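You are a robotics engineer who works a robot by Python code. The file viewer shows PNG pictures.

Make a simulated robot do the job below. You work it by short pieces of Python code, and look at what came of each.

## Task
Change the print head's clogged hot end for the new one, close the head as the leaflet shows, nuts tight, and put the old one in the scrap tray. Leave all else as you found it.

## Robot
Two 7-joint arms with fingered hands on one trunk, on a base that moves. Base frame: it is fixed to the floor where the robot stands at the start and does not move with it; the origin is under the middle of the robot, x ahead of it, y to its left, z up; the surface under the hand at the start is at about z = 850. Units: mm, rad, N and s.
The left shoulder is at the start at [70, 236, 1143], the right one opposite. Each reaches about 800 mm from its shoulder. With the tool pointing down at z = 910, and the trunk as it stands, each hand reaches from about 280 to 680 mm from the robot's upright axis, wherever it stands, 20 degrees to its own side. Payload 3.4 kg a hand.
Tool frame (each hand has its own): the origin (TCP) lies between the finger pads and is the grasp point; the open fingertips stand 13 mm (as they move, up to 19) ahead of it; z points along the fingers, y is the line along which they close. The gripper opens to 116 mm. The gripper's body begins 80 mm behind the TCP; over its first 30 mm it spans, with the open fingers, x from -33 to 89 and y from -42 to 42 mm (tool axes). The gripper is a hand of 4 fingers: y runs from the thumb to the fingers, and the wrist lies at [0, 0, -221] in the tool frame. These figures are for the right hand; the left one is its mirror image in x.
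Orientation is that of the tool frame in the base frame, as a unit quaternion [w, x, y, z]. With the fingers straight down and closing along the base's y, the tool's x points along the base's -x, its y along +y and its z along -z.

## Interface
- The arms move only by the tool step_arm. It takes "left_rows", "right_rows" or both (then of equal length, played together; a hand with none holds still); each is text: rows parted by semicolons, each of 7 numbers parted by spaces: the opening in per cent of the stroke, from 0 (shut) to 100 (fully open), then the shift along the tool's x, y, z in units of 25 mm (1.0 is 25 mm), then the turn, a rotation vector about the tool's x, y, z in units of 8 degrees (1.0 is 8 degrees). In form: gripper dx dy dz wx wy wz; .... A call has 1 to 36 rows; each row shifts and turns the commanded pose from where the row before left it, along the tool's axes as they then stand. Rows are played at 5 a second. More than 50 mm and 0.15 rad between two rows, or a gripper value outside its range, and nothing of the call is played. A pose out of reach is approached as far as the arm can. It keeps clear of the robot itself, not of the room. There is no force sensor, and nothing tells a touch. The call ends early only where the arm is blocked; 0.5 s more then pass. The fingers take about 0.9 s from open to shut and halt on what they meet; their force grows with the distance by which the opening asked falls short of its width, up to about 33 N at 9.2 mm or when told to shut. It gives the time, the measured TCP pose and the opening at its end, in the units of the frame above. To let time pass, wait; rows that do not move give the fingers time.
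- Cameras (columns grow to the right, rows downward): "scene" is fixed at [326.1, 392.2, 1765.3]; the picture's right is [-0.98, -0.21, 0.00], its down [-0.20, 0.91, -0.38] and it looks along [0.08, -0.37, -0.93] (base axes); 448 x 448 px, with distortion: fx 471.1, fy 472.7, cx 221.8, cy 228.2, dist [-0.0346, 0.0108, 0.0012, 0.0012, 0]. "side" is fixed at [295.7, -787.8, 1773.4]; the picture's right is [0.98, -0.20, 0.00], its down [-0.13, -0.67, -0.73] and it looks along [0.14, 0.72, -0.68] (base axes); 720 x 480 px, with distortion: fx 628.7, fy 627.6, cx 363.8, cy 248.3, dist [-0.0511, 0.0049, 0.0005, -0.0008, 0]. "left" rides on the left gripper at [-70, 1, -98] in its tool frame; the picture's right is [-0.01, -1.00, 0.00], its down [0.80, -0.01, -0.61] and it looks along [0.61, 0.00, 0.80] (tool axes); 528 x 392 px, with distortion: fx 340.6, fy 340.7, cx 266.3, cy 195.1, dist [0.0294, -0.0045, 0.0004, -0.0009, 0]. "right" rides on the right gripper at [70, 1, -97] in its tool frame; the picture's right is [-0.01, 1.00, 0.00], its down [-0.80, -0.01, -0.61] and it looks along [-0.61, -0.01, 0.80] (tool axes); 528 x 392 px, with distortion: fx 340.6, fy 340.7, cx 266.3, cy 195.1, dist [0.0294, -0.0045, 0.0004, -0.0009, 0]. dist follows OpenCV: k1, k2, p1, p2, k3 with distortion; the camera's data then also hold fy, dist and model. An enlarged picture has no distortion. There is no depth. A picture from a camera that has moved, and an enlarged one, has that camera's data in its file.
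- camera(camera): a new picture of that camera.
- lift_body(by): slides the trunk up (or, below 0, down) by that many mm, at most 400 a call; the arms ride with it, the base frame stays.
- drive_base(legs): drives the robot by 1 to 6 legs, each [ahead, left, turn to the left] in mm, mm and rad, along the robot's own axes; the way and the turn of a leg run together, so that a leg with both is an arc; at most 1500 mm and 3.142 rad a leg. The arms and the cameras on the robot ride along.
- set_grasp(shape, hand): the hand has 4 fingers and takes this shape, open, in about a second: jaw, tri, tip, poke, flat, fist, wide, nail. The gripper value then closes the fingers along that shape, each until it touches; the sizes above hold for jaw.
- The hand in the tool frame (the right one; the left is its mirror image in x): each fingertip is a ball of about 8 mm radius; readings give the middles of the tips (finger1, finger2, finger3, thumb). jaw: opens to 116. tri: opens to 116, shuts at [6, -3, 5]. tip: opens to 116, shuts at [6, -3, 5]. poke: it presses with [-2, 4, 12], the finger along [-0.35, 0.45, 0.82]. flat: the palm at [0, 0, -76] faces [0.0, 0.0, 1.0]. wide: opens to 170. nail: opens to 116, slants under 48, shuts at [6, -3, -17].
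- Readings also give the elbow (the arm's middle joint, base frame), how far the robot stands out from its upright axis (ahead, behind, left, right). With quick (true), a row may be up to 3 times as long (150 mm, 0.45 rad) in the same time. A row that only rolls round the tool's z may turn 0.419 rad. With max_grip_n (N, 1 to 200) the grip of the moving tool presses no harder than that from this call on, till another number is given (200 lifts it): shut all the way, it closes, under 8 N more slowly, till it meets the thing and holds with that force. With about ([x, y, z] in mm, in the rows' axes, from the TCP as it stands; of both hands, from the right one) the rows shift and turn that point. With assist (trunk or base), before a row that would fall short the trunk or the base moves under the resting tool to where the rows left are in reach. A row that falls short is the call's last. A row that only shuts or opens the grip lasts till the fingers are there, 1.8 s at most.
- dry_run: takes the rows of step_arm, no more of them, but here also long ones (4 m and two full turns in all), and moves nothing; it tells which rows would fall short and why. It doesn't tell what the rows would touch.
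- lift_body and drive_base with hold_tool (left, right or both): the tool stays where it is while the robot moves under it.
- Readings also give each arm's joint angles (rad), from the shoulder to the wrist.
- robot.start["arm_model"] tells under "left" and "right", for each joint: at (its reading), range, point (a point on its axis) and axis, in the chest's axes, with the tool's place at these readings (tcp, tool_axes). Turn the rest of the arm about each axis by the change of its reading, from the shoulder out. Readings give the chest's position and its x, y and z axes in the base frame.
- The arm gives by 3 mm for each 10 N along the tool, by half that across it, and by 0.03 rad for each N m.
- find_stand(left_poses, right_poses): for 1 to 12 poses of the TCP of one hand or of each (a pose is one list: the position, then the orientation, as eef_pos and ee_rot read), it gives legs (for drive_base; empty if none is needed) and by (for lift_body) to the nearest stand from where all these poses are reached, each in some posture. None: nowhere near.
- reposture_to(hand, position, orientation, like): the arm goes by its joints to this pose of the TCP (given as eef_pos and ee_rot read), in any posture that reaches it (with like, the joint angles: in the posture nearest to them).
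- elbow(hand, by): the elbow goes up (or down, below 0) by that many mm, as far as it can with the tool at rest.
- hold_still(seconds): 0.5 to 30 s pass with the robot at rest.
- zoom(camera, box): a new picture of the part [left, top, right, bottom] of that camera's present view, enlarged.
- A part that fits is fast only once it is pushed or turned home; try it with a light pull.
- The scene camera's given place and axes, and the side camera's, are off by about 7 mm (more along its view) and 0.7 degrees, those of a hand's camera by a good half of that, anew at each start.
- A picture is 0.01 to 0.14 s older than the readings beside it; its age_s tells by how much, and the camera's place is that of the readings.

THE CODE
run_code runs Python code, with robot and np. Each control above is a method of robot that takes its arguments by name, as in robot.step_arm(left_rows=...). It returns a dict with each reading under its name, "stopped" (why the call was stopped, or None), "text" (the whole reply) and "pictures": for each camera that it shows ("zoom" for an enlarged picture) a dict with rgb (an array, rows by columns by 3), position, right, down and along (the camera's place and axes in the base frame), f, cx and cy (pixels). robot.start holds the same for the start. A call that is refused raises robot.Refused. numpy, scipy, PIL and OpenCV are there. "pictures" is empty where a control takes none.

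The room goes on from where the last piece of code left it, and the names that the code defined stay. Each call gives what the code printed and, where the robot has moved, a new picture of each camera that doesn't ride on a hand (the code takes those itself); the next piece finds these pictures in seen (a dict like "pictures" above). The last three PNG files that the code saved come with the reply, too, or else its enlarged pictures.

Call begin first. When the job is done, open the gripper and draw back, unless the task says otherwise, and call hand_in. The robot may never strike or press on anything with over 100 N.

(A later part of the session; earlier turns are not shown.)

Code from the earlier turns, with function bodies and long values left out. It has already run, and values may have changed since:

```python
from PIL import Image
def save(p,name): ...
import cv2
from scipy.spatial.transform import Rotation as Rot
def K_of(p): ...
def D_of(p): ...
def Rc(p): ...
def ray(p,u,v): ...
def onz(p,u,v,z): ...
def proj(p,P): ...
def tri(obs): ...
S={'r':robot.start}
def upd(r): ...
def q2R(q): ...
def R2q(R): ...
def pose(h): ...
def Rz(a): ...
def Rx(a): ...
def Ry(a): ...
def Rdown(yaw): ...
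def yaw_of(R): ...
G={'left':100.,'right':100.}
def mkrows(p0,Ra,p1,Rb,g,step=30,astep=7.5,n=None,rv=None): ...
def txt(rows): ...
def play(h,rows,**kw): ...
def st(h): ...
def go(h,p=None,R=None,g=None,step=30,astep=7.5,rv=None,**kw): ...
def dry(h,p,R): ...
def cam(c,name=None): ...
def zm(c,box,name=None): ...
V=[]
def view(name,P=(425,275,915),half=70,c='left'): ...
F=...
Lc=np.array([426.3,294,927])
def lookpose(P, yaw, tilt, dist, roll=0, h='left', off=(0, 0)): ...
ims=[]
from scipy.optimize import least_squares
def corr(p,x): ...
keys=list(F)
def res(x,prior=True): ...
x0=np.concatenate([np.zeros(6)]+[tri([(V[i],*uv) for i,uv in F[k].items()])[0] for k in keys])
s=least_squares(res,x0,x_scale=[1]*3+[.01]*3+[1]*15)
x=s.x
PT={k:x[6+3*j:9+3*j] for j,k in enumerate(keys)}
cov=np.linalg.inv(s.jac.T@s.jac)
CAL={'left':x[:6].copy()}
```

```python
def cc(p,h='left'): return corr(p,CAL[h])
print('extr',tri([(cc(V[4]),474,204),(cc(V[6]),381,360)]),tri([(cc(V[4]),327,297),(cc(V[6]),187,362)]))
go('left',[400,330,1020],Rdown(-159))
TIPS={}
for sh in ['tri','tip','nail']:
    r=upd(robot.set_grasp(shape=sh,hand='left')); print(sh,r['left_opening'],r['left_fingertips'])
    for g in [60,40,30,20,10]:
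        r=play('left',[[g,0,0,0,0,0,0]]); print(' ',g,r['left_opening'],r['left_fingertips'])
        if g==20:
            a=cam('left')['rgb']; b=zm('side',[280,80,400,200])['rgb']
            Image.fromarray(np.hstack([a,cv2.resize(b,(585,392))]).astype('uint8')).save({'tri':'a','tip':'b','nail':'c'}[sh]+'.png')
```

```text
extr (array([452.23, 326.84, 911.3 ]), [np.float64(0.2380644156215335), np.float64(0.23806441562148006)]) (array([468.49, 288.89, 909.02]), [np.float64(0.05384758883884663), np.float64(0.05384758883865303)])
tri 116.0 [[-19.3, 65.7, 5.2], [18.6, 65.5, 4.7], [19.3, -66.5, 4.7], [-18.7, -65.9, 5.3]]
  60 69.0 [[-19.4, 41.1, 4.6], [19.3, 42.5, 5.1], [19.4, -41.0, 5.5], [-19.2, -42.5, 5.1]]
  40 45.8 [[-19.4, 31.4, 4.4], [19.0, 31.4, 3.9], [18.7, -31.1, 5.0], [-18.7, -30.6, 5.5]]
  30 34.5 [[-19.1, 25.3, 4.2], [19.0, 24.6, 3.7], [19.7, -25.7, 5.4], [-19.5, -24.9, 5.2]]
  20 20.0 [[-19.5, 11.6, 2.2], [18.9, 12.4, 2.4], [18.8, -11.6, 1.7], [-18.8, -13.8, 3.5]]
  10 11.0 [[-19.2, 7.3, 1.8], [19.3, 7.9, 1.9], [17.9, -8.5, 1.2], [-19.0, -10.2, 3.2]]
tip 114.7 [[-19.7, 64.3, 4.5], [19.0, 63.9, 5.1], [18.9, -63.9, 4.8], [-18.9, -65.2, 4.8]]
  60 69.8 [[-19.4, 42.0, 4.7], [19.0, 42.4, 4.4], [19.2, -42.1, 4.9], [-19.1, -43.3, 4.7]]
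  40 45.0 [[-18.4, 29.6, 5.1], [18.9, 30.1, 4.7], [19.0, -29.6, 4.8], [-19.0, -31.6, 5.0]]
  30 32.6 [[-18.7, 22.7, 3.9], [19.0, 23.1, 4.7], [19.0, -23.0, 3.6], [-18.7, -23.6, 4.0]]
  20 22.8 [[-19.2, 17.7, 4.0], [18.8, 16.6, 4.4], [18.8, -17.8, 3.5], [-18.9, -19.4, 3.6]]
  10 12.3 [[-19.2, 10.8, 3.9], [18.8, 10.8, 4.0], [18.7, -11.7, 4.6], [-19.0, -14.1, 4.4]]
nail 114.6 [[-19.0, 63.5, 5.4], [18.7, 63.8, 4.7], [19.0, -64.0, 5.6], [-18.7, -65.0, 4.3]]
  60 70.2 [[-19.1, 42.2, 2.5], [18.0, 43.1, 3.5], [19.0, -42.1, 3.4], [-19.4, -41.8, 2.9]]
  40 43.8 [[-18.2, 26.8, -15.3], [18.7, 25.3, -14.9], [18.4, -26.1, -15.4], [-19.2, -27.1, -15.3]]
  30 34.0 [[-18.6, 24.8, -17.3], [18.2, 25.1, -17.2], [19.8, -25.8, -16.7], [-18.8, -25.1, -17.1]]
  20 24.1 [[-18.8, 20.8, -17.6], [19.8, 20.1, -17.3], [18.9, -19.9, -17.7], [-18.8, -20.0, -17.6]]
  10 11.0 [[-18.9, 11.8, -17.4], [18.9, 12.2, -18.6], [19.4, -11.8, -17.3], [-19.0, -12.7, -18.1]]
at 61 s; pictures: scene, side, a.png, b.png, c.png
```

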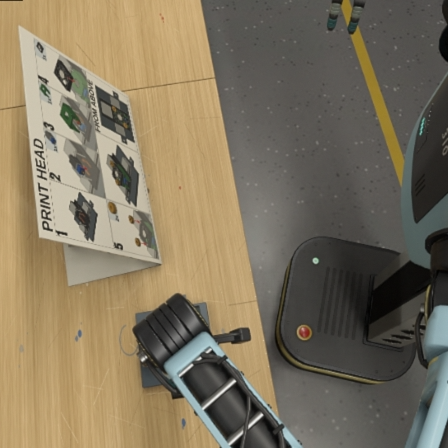

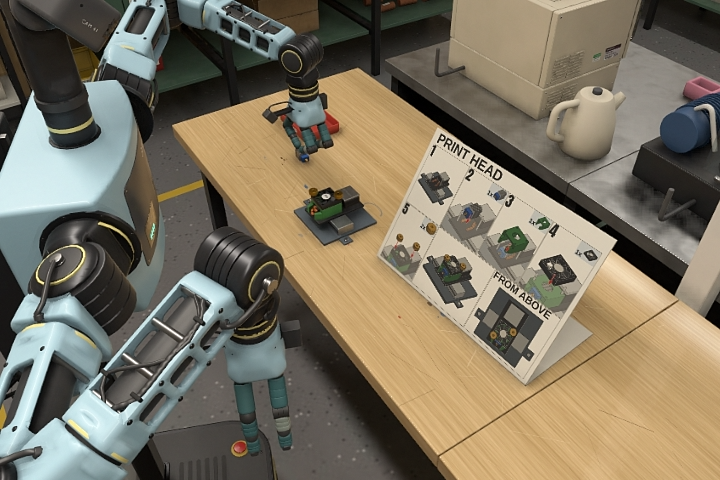

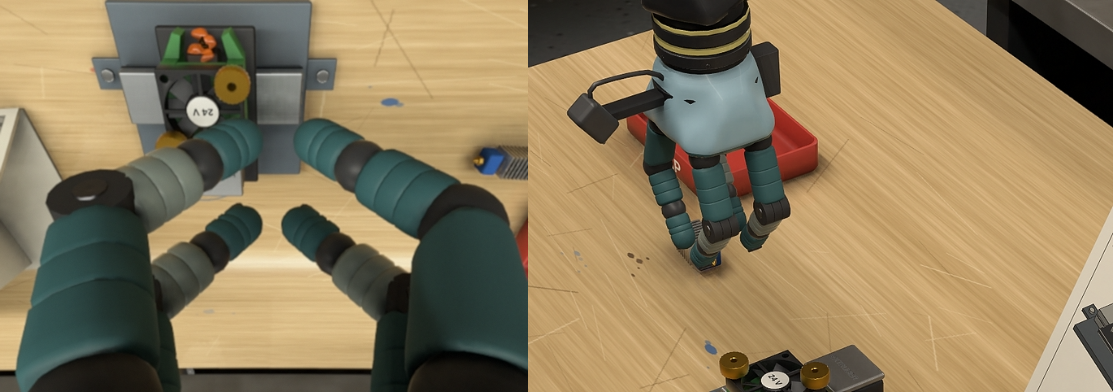

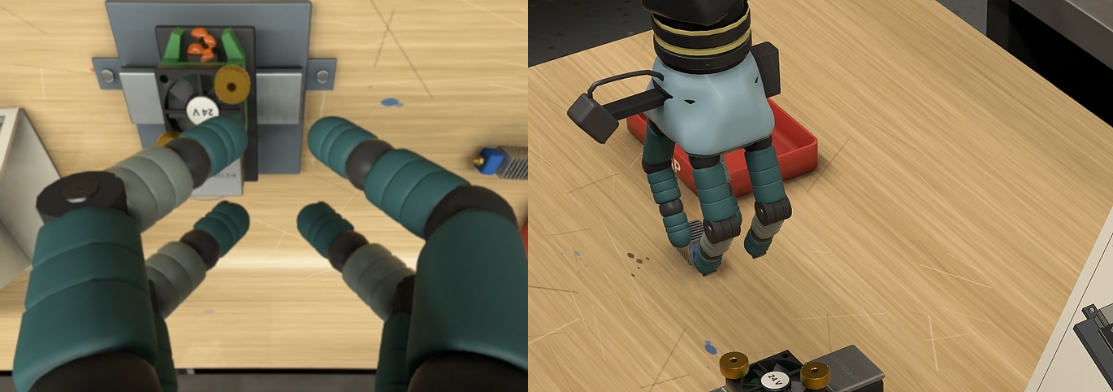

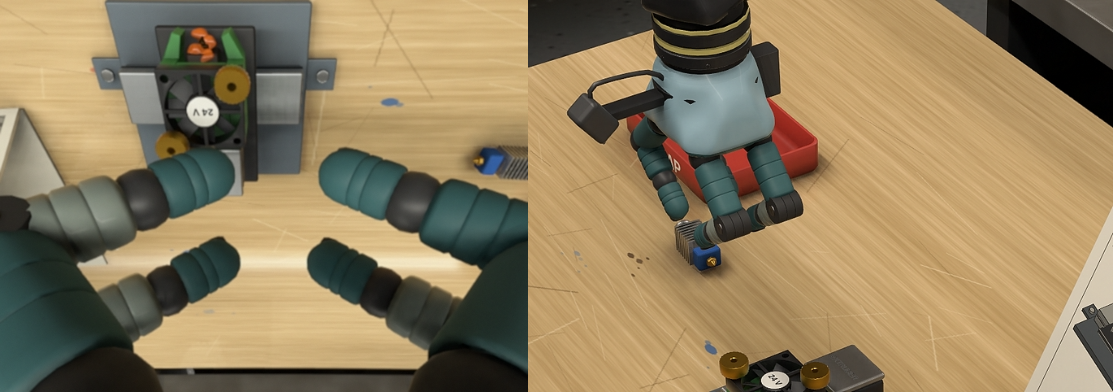

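```python
import time
r=upd(robot.set_grasp(shape='jaw',hand='left')); G['left']=100
for g in [60,45,35,28,20,14,8,0,30]:
    r=play('left',[[g,0,0,0,0,0,0]]); a=r['left_fingertips']; r=upd(robot.hold_still(seconds=0.5)); print(' ',g,r['left_opening'],a,r['left_fingertips'],r['left_eef_pos'])
for i in range(4):
    go('left',[400,330,1000],Rdown(-159)); st('left')
print(r['text'])
```

```text
  60 68.6 [[-19.3, 41.8, 4.6], [19.3, 41.5, 5.0], [18.9, -41.4, 5.5], [-18.8, -43.5, 3.4]] [[-18.9, 42.6, 4.3], [19.5, 42.2, 5.6], [19.7, -43.0, 5.3], [-18.8, -43.5, 3.4]] [400.0, 330.7, 1020.8]
  45 51.9 [[-19.6, 34.1, 6.1], [18.7, 34.1, 4.7], [18.8, -33.9, 4.6], [-19.3, -34.1, 3.8]] [[-19.6, 34.1, 6.1], [18.7, 34.1, 4.7], [18.8, -33.9, 4.6], [-19.3, -34.1, 3.8]] [400.0, 330.7, 1020.8]
  35 40.6 [[-19.8, 27.6, 4.0], [18.5, 27.2, 4.1], [19.3, -27.0, 4.3], [-18.3, -27.5, 4.2]] [[-19.0, 28.7, 5.0], [19.4, 27.7, 5.5], [19.2, -27.3, 3.7], [-18.3, -27.5, 4.2]] [400.0, 330.7, 1020.8]
  28 32.7 [[-19.3, 22.9, 3.7], [18.6, 23.0, 3.4], [19.2, -23.9, 4.4], [-19.2, -23.9, 4.6]] [[-19.3, 22.9, 3.7], [18.7, 23.6, 4.3], [19.2, -24.2, 4.0], [-19.2, -23.9, 4.6]] [400.0, 330.7, 1020.8]
  20 22.5 [[-18.9, 20.1, 5.0], [18.7, 18.5, 5.2], [19.1, -20.6, 5.3], [-19.0, -18.6, 4.8]] [[-18.9, 20.1, 5.0], [20.1, 20.3, 4.6], [19.1, -20.6, 5.3], [-19.0, -18.6, 4.8]] [400.0, 330.7, 1020.8]
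  14 16.6 [[-19.7, 14.1, 4.3], [19.1, 14.1, 4.2], [19.2, -15.2, 3.9], [-18.8, -16.0, 4.7]] [[-19.8, 15.9, 5.1], [18.4, 16.5, 3.2], [19.3, -15.8, 4.5], [-18.8, -16.0, 4.7]] [400.0, 330.7, 1020.8]
  8 9.7 [[-19.2, 11.0, 3.5], [19.5, 11.3, 3.7], [18.7, -10.5, 4.2], [-18.7, -12.0, 4.0]] [[-18.4, 12.2, 4.5], [18.9, 13.2, 3.8], [19.7, -13.1, 4.5], [-18.4, -12.7, 4.3]] [400.0, 330.7, 1020.8]
  0 0.2 [[-19.4, 5.2, 4.0], [19.3, 5.0, 4.0], [18.5, -6.2, 3.7], [-18.5, -5.9, 3.4]] [[-19.4, 5.2, 4.0], [18.1, 4.1, 4.1], [19.0, -4.3, 4.0], [-19.1, -4.0, 3.2]] [400.0, 330.7, 1020.8]
  30 34.4 [[-18.7, 24.9, 4.4], [19.1, 24.6, 5.5], [18.6, -24.6, 5.7], [-18.8, -24.3, 4.1]] [[-18.7, 24.9, 4.4], [19.1, 24.6, 5.5], [19.2, -25.4, 5.4], [-18.8, -24.3, 4.1]] [400.0, 330.7, 1020.8]
left t 76.4 p [ 398.6  329.9 1001.2] yaw -158.9 z [0.002, 0.0, -1.0] open 34.7 q [-0.627, 1.922, 0.445, 2.089, 1.719, -1.25, -0.527]
left t 77.0 p [401.8 329.8 999.4] yaw -158.9 z [0.002, 0.0, -1.0] open 34.7 q [-0.641, 1.934, 0.45, 2.077, 1.724, -1.239, -0.532]
left t 77.6 p [399.8 329.7 999.7] yaw -158.9 z [0.004, 0.001, -1.0] open 34.7 q [-0.632, 1.925, 0.445, 2.086, 1.719, -1.244, -0.529]
left t 77.9 p [399.6 330.1 999.8] yaw -158.9 z [-0.006, -0.001, -1.0] open 34.7 q [-0.639, 1.932, 0.449, 2.079, 1.73, -1.244, -0.534]
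time_s: 75.6
left_eef_pos: [400.0, 330.7, 1020.8]
left_ee_rot: [0.0, 0.983, 0.183, 0.001]
left_opening: 34.4
left_shape: jaw
left_fingertips: [[-18.7, 24.9, 4.4], [19.1, 24.6, 5.5], [19.2, -25.4, 5.4], [-18.8, -24.3, 4.1]]
left_joint angles: [-0.578, 1.908, 0.464, 2.087, 1.751, -1.309, -0.541]
left_elbow: [150.5, 488.1, 1314.3]
right_eef_pos: [261.9, -334.0, 1118.2]
right_ee_rot: [0.0, 0.0, 1.0, 0.001]
right_opening: 115.9
right_shape: jaw
right_fingertips: [[19.0, 65.7, 5.0], [-18.9, 67.2, 4.4], [-18.9, -66.1, 5.2], [17.9, -65.3, 4.6]]
right_joint angles: [1.805, 1.813, -1.349, 2.513, 1.911, -1.873, -0.826]
right_elbow: [31.7, -506.9, 1240.7]
trunk travel left (down, up): [-750.0, 190.0]
robot x, y, heading: [-0.5, 2.3, 0.004]
stands out: [449.0, 263.0, 564.0, 575.0]
chest position: [0.9, 1.6, 1244.0]
chest axes: [[1.0, 0.0, -0.0014], [0.0, 1.0, 0.0], [0.0014, 0.0, 1.0]]
at 78 s; pictures: scene, side
```

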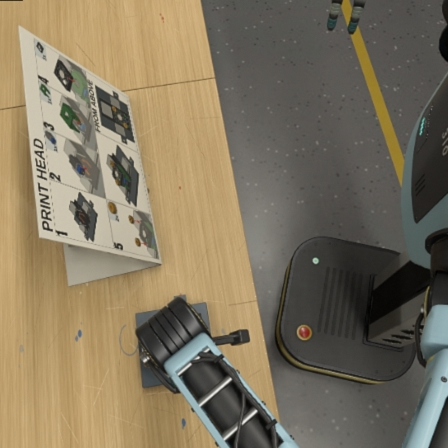

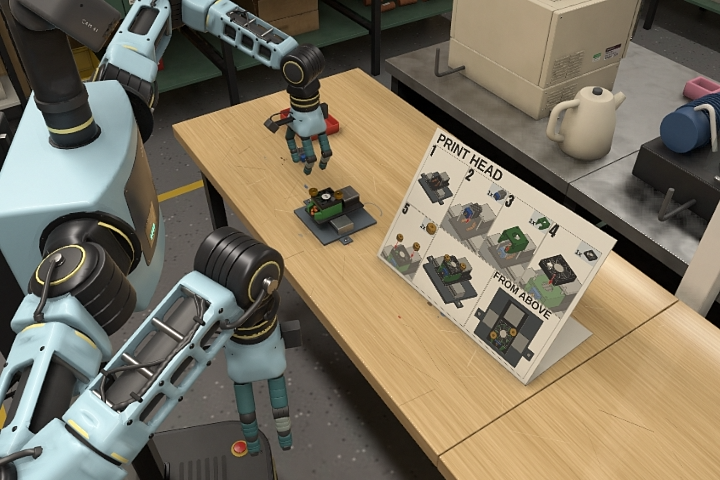

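```python
C={h:pose(h) for h in ('left','right')}
LOG={'left':[], 'right':[]}
def play(h,rows,**kw):
    for i in range(0,len(rows),36):
        ch=rows[i:i+36]
        r=upd(robot.step_arm(**{h+'_rows':txt(ch)},**kw))
        p,R=C[h]
        for w in ch:
            p=p+R@np.array(w[1:4])*25; R=R@Rot.from_rotvec(np.radians(np.array(w[4:7])*8)).as_matrix()
        C[h]=(p,R); G[h]=ch[-1][0]
        if r['stopped']:
            print('STOPPED',r['stopped'],r['text'][:400]); C[h]=pose(h); LOG[h]=[]; raise RuntimeError('stopped')
    return r
def err(h):
    p,R=pose(h); return p-C[h][0], Rot.from_matrix(R@C[h][1].T).as_rotvec()
def go(h,p=None,R=None,g=None,step=30,astep=7.5,rv=None,settle=1,**kw):
    p0,Ra=C[h]
    p=p0 if p is None else np.array(p,float); R=Ra if R is None else R
    g=G[h] if g is None else g
    r=play(h,mkrows(p0,Ra,p,R,g,step,astep,rv=rv)+[[g,0,0,0,0,0,0]]*settle,**kw)
    LOG[h].append(np.concatenate(err(h))); return r
def st(h):
    p,R=pose(h); r=S['r']; e,w=err(h)
    print(h,'t',r['time_s'],'p',p,'yaw %.1f'%yaw_of(R),'err',e,np.degrees(w),'open',r[h+'_opening'],'q',np.round(r[h+'_joint angles'],2).tolist())
def resync(h,n=6):
    m=np.mean(LOG[h][-n:],0); p,R=C[h]; C[h]=(p+m[:3],Rot.from_rotvec(m[3:]).as_matrix()@R); LOG[h]=[]; print('resync',m[:3],np.degrees(m[3:]))
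for d in [(0,0,10),(10,0,10),(0,10,10),(-10,0,0),(0,-10,5),(0,0,15),(0,0,0),(0,0,10)]:
    go('left',np.array([400,330,1000.])+d,Rdown(-159)); st('left')
resync('left',8)
Rr=Rdown(70)@Ry(-42)
pr=np.array([325,13,965.])-Rr@np.array([70,1,-97.]); print(pr)
dry('right',pr,Rr)
```

```text
left t 78.6 p [ 398.6  329.6 1009.4] yaw -159.5 err [-1.4 -0.4 -0.6] [-0.07 -0.25 -0.49] open 34.7 q [-0.61, 1.92, 0.45, 2.09, 1.74, -1.27, -0.54]
left t 79.4 p [ 409.9  329.6 1009.9] yaw -159.4 err [-0.1 -0.4 -0.1] [-0.07 -0.25 -0.38] open 34.7 q [-0.64, 1.96, 0.47, 2.04, 1.77, -1.25, -0.56]
left t 80.4 p [ 399.8  340.9 1008.8] yaw -159.5 err [-0.2  0.9 -1.2] [-0.09 -0.13 -0.49] open 34.7 q [-0.58, 1.89, 0.44, 2.07, 1.73, -1.29, -0.58]
left t 81.2 p [389.5 330.4 998.8] yaw -159.4 err [-0.5  0.4 -1.2] [ 0.02 -0.11 -0.38] open 34.7 q [-0.6, 1.89, 0.42, 2.12, 1.7, -1.26, -0.52]
left t 82.1 p [ 400.9  320.2 1004.4] yaw -159.5 err [ 0.9  0.2 -0.6] [-0.2  -0.15 -0.49] open 34.7 q [-0.64, 1.96, 0.46, 2.09, 1.74, -1.24, -0.51]
left t 82.7 p [ 400.8  330.2 1014.5] yaw -159.4 err [ 0.8  0.2 -0.5] [-0.18 -0.27 -0.38] open 34.7 q [-0.59, 1.92, 0.45, 2.08, 1.75, -1.28, -0.55]
left t 83.4 p [401.5 329.5 999.2] yaw -159.5 err [ 1.5 -0.5 -0.8] [-0.09 -0.13 -0.49] open 34.7 q [-0.63, 1.94, 0.44, 2.08, 1.73, -1.24, -0.54]
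left t 84.0 p [ 401.3  329.7 1010.5] yaw -159.4 err [ 1.3 -0.3  0.5] [-0.2  -0.15 -0.38] open 34.7 q [-0.6, 1.93, 0.44, 2.08, 1.74, -1.26, -0.55]
resync [ 0.29  0.01 -0.56] [-0.11 -0.18 -0.44]
[365.93 122.53 939.75]
right hand would fall short: row 1, 2, 3, 4, 5, 6, 7, 8 (row 1: joint 4 at its end (1 is at the shoulder); short by 63.0 mm and 0.175 rad; another posture of the arm reaches the last pose; with assist the robot looks for a place from which the rows are in reach)
right fingertips at the last pose, as now bent (base frame): [[297.0, 136.0, 923.0], [307.0, 163.0, 948.0], [431.0, 118.0, 949.0], [421.0, 91.0, 923.0]]
at 84 s; pictures: scene, side
```

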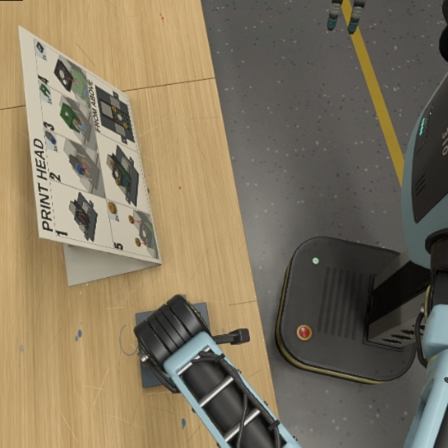

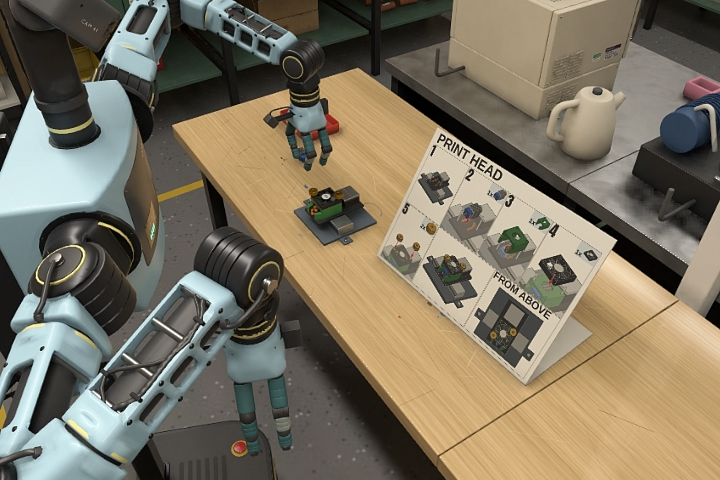

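```python
go('right',[370,-150,1080],Rdown(0)); st('right')
go('right',[390,-30,1030],Rdown(40)@Ry(-15)); st('right')
dry('right',pr+[-10,-30,10],Rr)
```

```text
right t 86.3 p [ 368.7 -147.5 1080. ] yaw 0.0 err [-1.3  2.5  0. ] [-0.  0.  0.] open 115.9 q [1.73, 0.9, -1.52, 2.2, 1.75, -1.65, -0.26]
right t 88.9 p [ 387.1  -28.6 1029.7] yaw 40.0 err [-2.9  1.4 -0.3] [-0.06 -0.06 -0.03] open 115.9 q [1.62, 0.61, -1.62, 2.17, 1.39, -1.36, -0.68]
every row is in reach
right fingertips at the last pose, as now bent (base frame): [[291.0, 106.0, 934.0], [300.0, 132.0, 959.0], [424.0, 87.0, 959.0], [415.0, 60.0, 934.0]]
at 89 s; pictures: scene, side
```

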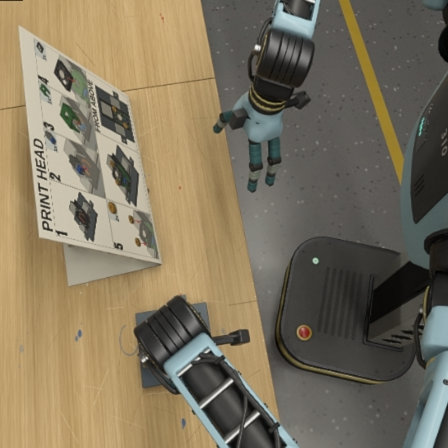

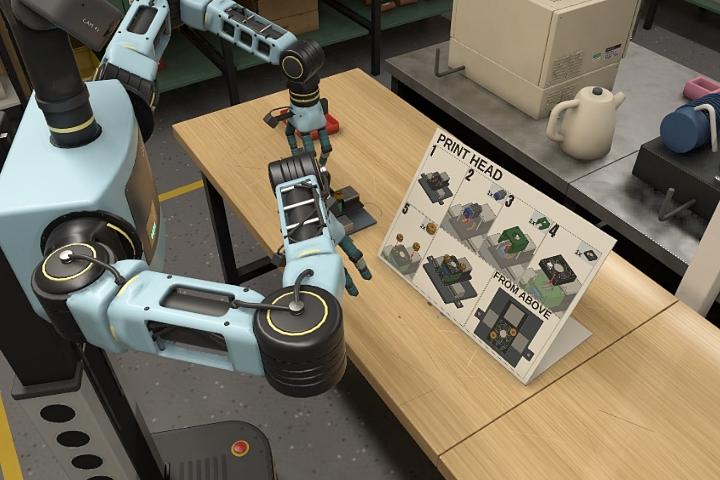

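```python
PR=pr+[-3,-10,5]
go('right',PR,Rr); st('right')
pR=cam('right','a.png')
def zat(c,P,half,name=None,cal=True):
    p=cam(c); 
    if c in CAL: p=cc(p,c)
    u,v=proj(p,P)[0]; H,W=p['rgb'].shape[:2]
    w=half; h=half*H/W
    u=min(max(u,w),W-w); v=min(max(v,h),H-h)
    z=zm(c,[u-w,v-h,u+w,v+h],name); z['raw']=dict(z)
    if c in CAL: z=cc(z,c)
    if c in('left','right'): z['tool']=pose(c); z['cmd']=C[c]
    return z
zR=zat('right',(428,295,915),60,'b.png')
```

```text
right t 90.7 p [359.5 114.5 944.2] yaw 70.2 err [-3.43  1.97 -0.55] [-0.12 -0.05  0.17] open 115.9 q [1.3, 0.43, -1.78, 2.07, 0.75, -0.79, -0.88]
at 91 s; pictures: scene, side, a.png, b.png
```

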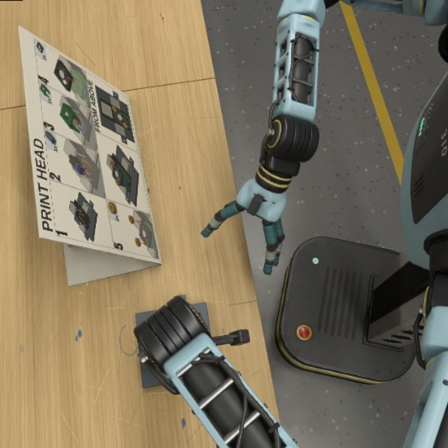

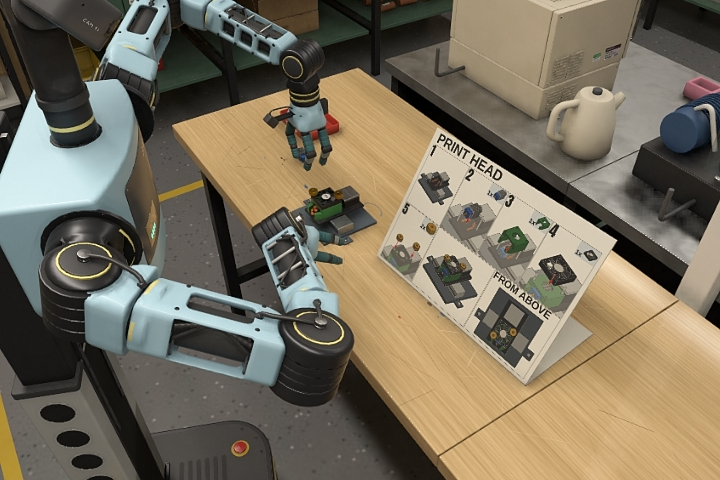

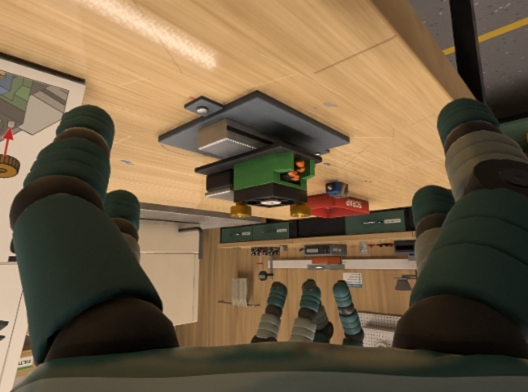

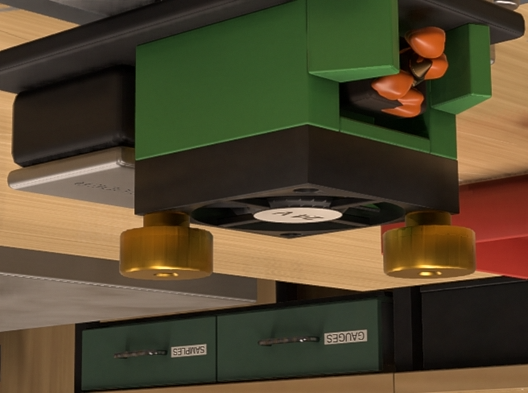

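```python
obsR=dict(A=(430,273),B=(166,273),L=(297,214),hFR=(307,190),hBL=(290,235))
def fitcam(z,obs,P,sp=4,sr=0.007):
    def f(x):
        q=corr(z,x); o=[]
        for k,uv in obs.items(): o+=list((proj(q,P[k])[0]-uv)/1.5)
        return np.array(o+list(x[:3]/sp)+list(x[3:]/sr))
    s=least_squares(f,np.zeros(6),x_scale=[1]*3+[.01]*3); print('fit',s.x[:3],np.degrees(s.x[3:]),np.round(s.fun[:-6]*1.5,1)); return s.x
CAL['right']=fitcam(zR['raw'],obsR,PT)
def flip(p):
    q=dict(p); H,W=p['rgb'].shape[:2]; q['rgb']=p['rgb'][::-1,::-1].copy()
    q['right']=-np.array(p['right']); q['down']=-np.array(p['down']); q['cx']=W-1-p['cx']; q['cy']=H-1-p['cy']; return q
def zf(c,P,half,name=None):
    z=flip(zat(c,P,half)); 
    if name: save(z,name)
    return z
def both(P,hl=70,hr=45,name='a.png',PRt=None):
    zl=zf('left',P,hl); zr=zf('right',P if PRt is None else PRt,hr)
    Image.fromarray(np.hstack([zl['rgb'][:392],zr['rgb'][:392]]).astype('uint8')).save(name); return zl,zr
NEAR=np.array([-19,0,4.5])
def pinch(P,yaw,off=NEAR,tilt=0,**kw):
    R=Rdown(yaw)@Ry(tilt); return go('left',np.array(P,float)-R@off,R,**kw)
HC=np.array([428.1,295.25]); HY=21.1
def H(a,b,z): # head frame: a toward extruder, b to the left
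    return np.array([*(HC+Rz(HY)[:2,:2]@[a,b]),z])
SA=H(-20,20,0); SB=H(20,-20,0); print(SA,SB)
pinch(SA+[0,0,975],-140,g=28); pinch(SA+[0,0,950],-140); st('left')
zl,zr=both(SA+[0,0,940],80,50)
print(S['r']['left_fingertips'])
```

```text
fit [-4.18  3.72 -6.61] [-0.12 -0.47 -0.18] [ 0.2 -0.5 -1.4  1.5  1.1 -0.3  0.7 -0.1 -0.8 -0.6]
[402.24 306.71   0.  ] [453.96 283.79   0.  ]
left t 93.3 p [415.1 319.2 955.8] yaw -140.0 err [-1.7   0.28  1.3 ] [-0.23  0.28 -0.01] open 32.2 q [-0.82, 2.08, 0.46, 2.0, 1.74, -1.06, -0.17]
[[-19.3, 24.2, 5.9], [19.3, 23.9, 5.2], [19.3, -24.1, 4.3], [-18.7, -23.7, 4.1]]
at 93 s; pictures: scene, side, a.png
```

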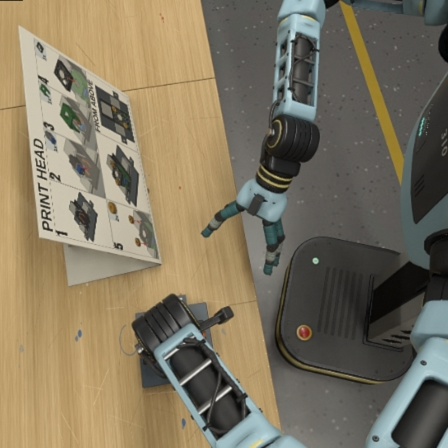

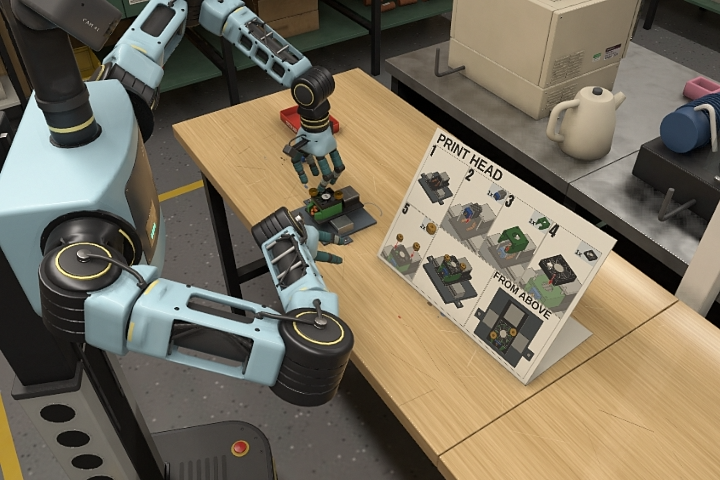

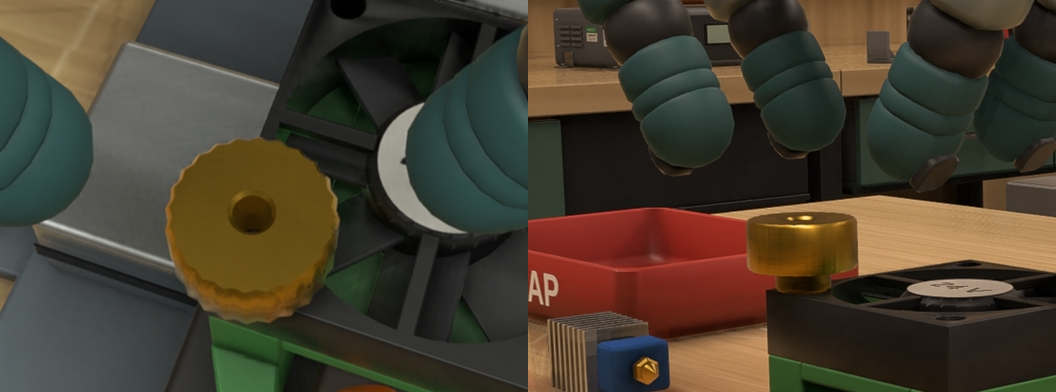

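```python
def tips(h='left'):
    p,R=pose(h); return np.array(S['r'][h+'_fingertips'])@R.T+p
print(tips(), proj(zl,tips()), proj(zr,tips())+[528,0], proj(zl,PT['A']), proj(zr,PT['A'])+[528,0])
pinch(SA+[0,0,933],-140,step=6); st('left')
zl,zr=both(SA+[0,0,932],90,50)
print(tips())
```

```text
[[415.83 288.23 950.02]
 [445.22 313.27 950.47]
 [414.38 350.05 951.38]
 [385.52 325.33 951.82]] [[ 482.5   166.78]
 [ 446.04 -117.42]
 [  56.26 -122.67]
 [  15.32  153.08]] [[ 898.26  144.61]
 [1005.66  126.32]
 [ 795.42  113.43]
 [ 676.7   123.98]] [[262.56 214.05]] [[794.55 221.14]]
left t 94.2 p [417.8 318.4 938.9] yaw -140.0 err [ 1.   -0.52  1.4 ] [-0.16  0.43 -0.01] open 32.2 q [-0.87, 2.1, 0.46, 1.98, 1.72, -1.01, -0.16]
[[418.52 287.44 933.08]
 [447.91 312.48 933.49]
 [417.07 349.26 934.52]
 [388.21 324.53 935.01]]
at 94 s; pictures: scene, side, a.png
```

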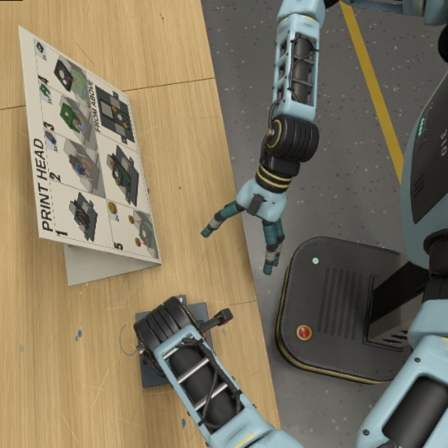

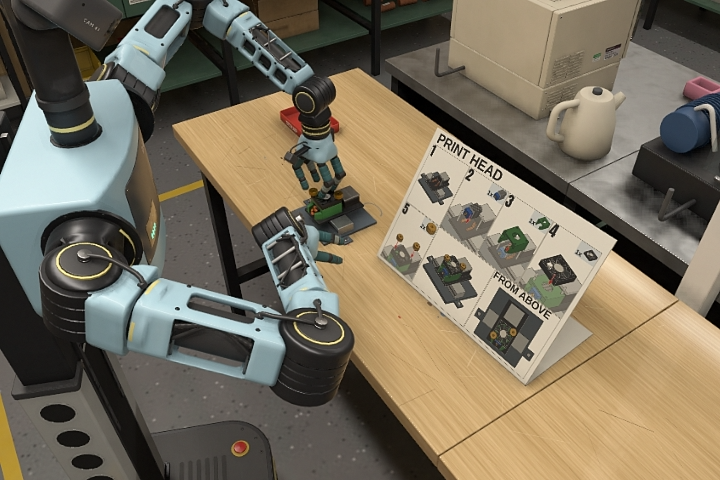

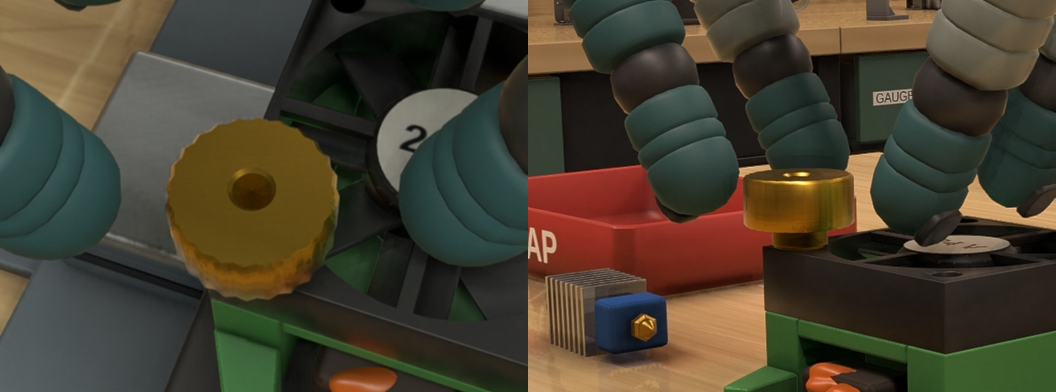

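```python
pinch(SA+[0,0,932],-140)
r=play('left',[[0,0,0,0,0,0,0]]*2,max_grip_n=200); st('left'); print(r['left_fingertips']); print(tips())
zl,zr=both(SA+[0,0,932],90,50,'a.png')
def arc(P0,P1,y0,y1,off=NEAR,g=None,da=7.5,tilt=0,**kw):
    n=int(np.ceil(abs(y1-y0)/da)); rows=[]; p,R=C['left']; g=G['left'] if g is None else g
    for k in range(1,n+1):
        t=k/n; R2=Rdown(y0+(y1-y0)*t)@Ry(tilt); p2=np.array(P0)+(np.array(P1)-P0)*t-R2@off
        rows+=mkrows(p,R,p2,R2,g,n=1); p,R=p2,R2
    return play('left',rows+[[g,0,0,0,0,0,0]],**kw)
r=arc(SA+[0,0,932],SA+[0,0,932],-140,-110,da=4); st('left'); print(r['left_fingertips'])
zl,zr=both(SA+[0,0,932],90,50,'b.png')
```

```text
left t 96.3 p [415.8 318.1 935.8] yaw -140.0 err [-1.   -0.82 -0.7 ] [-0.23  0.28 -0.01] open 12.8 q [-0.88, 2.1, 0.46, 1.98, 1.72, -1.0, -0.16]
[[-19.1, 14.8, 4.7], [18.5, 3.6, 4.0], [20.0, -9.3, 4.3], [-19.5, -17.5, 3.9]]
[[410.65 294.47 931.22]
 [432.27 327.21 931.68]
 [425.13 338.06 931.38]
 [389.59 318.96 932.03]]
left t 99.0 p [409.5 323.4 935.8] yaw -110.0 err [ 0.76 -1.16 -0.7 ] [-0.09 -0.07  0.05] open 14.3 q [-0.82, 2.08, 0.4, 2.02, 1.69, -0.99, 0.37]
[[-18.5, 12.9, 4.2], [18.2, 2.6, 2.0], [18.9, -7.6, 2.3], [-17.4, -14.8, 2.9]]
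at 99 s; pictures: scene, side, a.png, b.png
```

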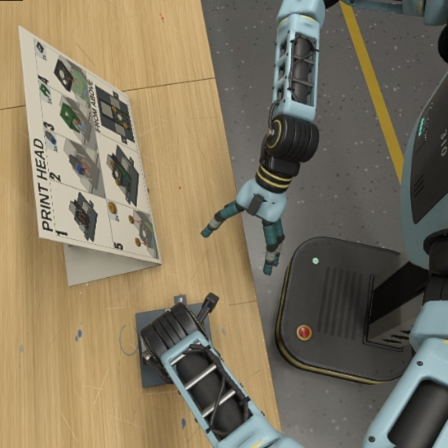

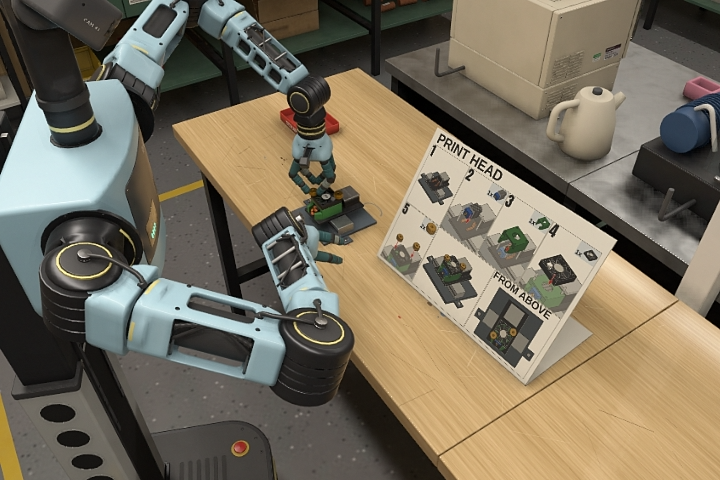

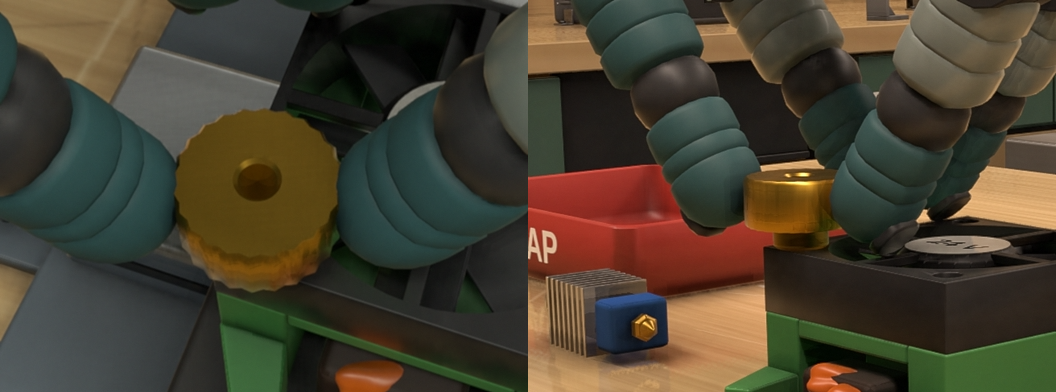

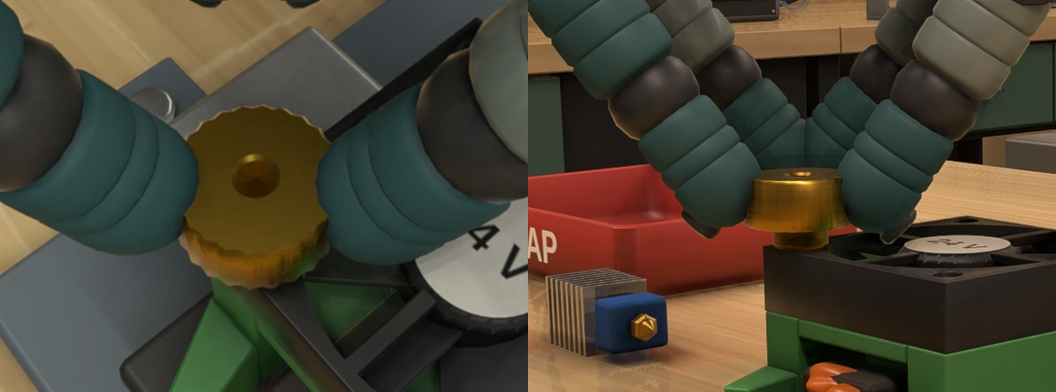

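```python
zr0=zf('right',SA+[0,0,932],44)
r=arc(SA+[0,0,932],SA+[0,0,932.3],-110,-50,da=6); st('left'); print(r['left_fingertips'])
zl1=zf('left',SA+[0,0,935],44)
r=arc(SA+[0,0,932.3],SA+[0,0,932.6],-50,20,da=6); st('left'); print(r['left_fingertips'])
zl2=zf('left',SA+[0,0,935],44)
Image.fromarray(np.hstack([zl1['rgb'],zl2['rgb']]).astype('uint8')).save('b.png')
r=play('left',[[28,0,0,0,0,0,0]]*2)
zl,zr=both(SA+[0,0,932],90,50,'a.png')
```

```text
left t 101.5 p [390.5 321.8 937.5] yaw -49.4 err [0.47 0.54 0.7 ] [0.35 0.21 0.56] open 14.0 q [-0.74, 2.08, 0.32, 2.09, 1.67, -0.98, 1.46]
[[-18.5, 12.9, 4.2], [18.2, 2.6, 2.0], [18.9, -7.6, 2.3], [-17.4, -14.8, 2.9]]
left t 104.3 p [385.5 302.7 936.7] yaw 20.5 err [ 1.11  2.49 -0.4 ] [-0.06  0.34  0.51] open 13.7 q [-0.75, 2.14, 0.32, 2.13, 1.69, -0.94, 2.75]
[[-18.5, 12.9, 4.2], [18.2, 2.6, 2.0], [18.9, -7.6, 2.3], [-18.3, -15.3, 3.3]]
at 106 s; pictures: scene, side, b.png, a.png
```

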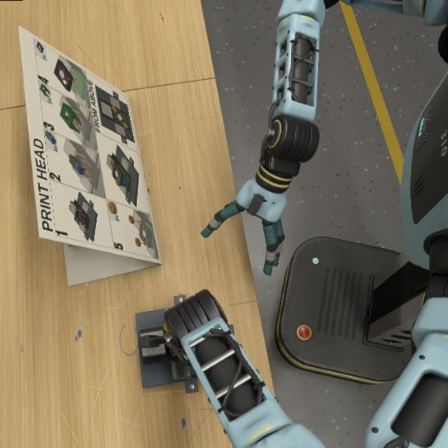

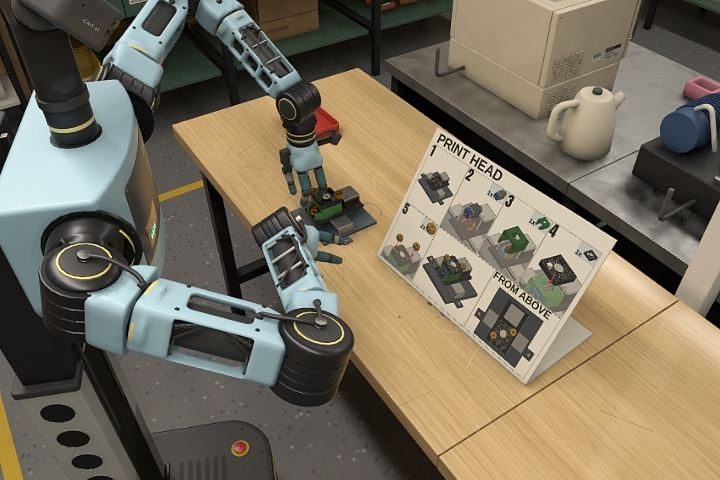

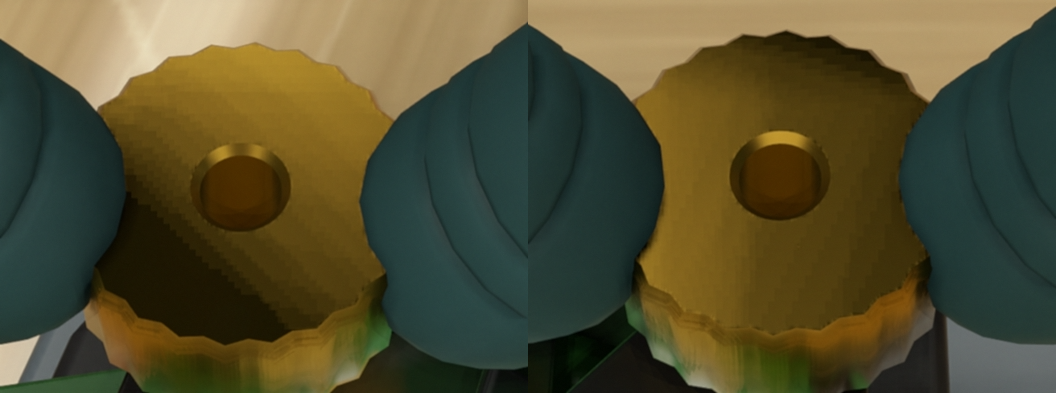

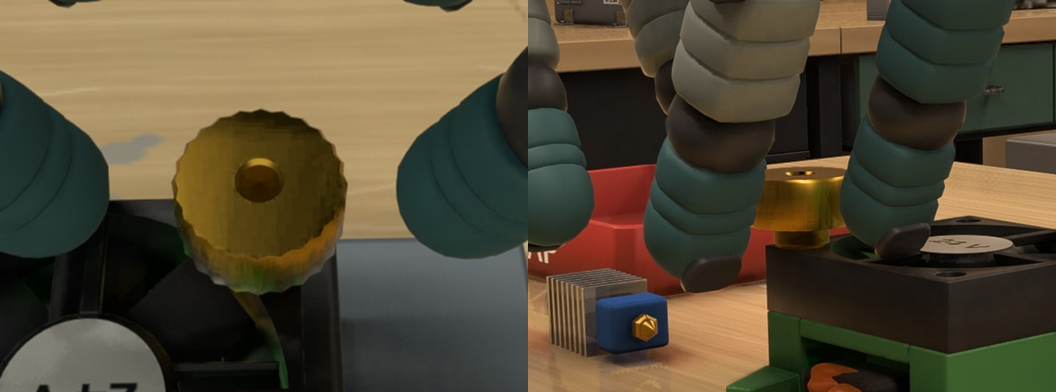

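```python
r=arc(SA+[0,0,934],SA+[0,0,932],20,-140,da=7.5); st('left')
BOXR={}
def rz(key,P,half=44):
    if key not in BOXR:
        p=cc(cam('right'),'right'); u,v=proj(p,P)[0]; BOXR[key]=[u-half,v-half*392/528,u+half,v+half*392/528]
    return flip(cc(zm('right',BOXR[key]),'right'))
zr=rz('both',H(0,0,925),54); 
im=cv2.resize(zr['rgb'],None,fx=2,fy=2,interpolation=cv2.INTER_CUBIC); Image.fromarray(im).save('a.png')
zr=rz('A',SA+[0,0,930],44); 
im=cv2.resize(zr['rgb'][100:300,150:380],None,fx=4,fy=4,interpolation=cv2.INTER_CUBIC); Image.fromarray(im).save('b.png')
print(proj(zr,[SA+[0,0,z] for z in (923,935.4,936.4)]))
print((proj(zr,[SA+[0,0,z] for z in (923,935.4,936.4)])-[150,100])*4+1.5)
```

```text
left t 111.5 p [416.8 317.8 937.3] yaw -139.9 err [ 0.   -1.12  0.8 ] [-0.29  0.14  0.13] open 33.5 q [-0.88, 2.1, 0.46, 1.98, 1.71, -1.0, -0.16]
[[266.82 239.04]
 [265.08 160.85]
 [264.93 154.5 ]]
[[468.8  557.64]
 [461.81 244.91]
 [461.24 219.49]]
at 112 s; pictures: scene, side, a.png, b.png
```

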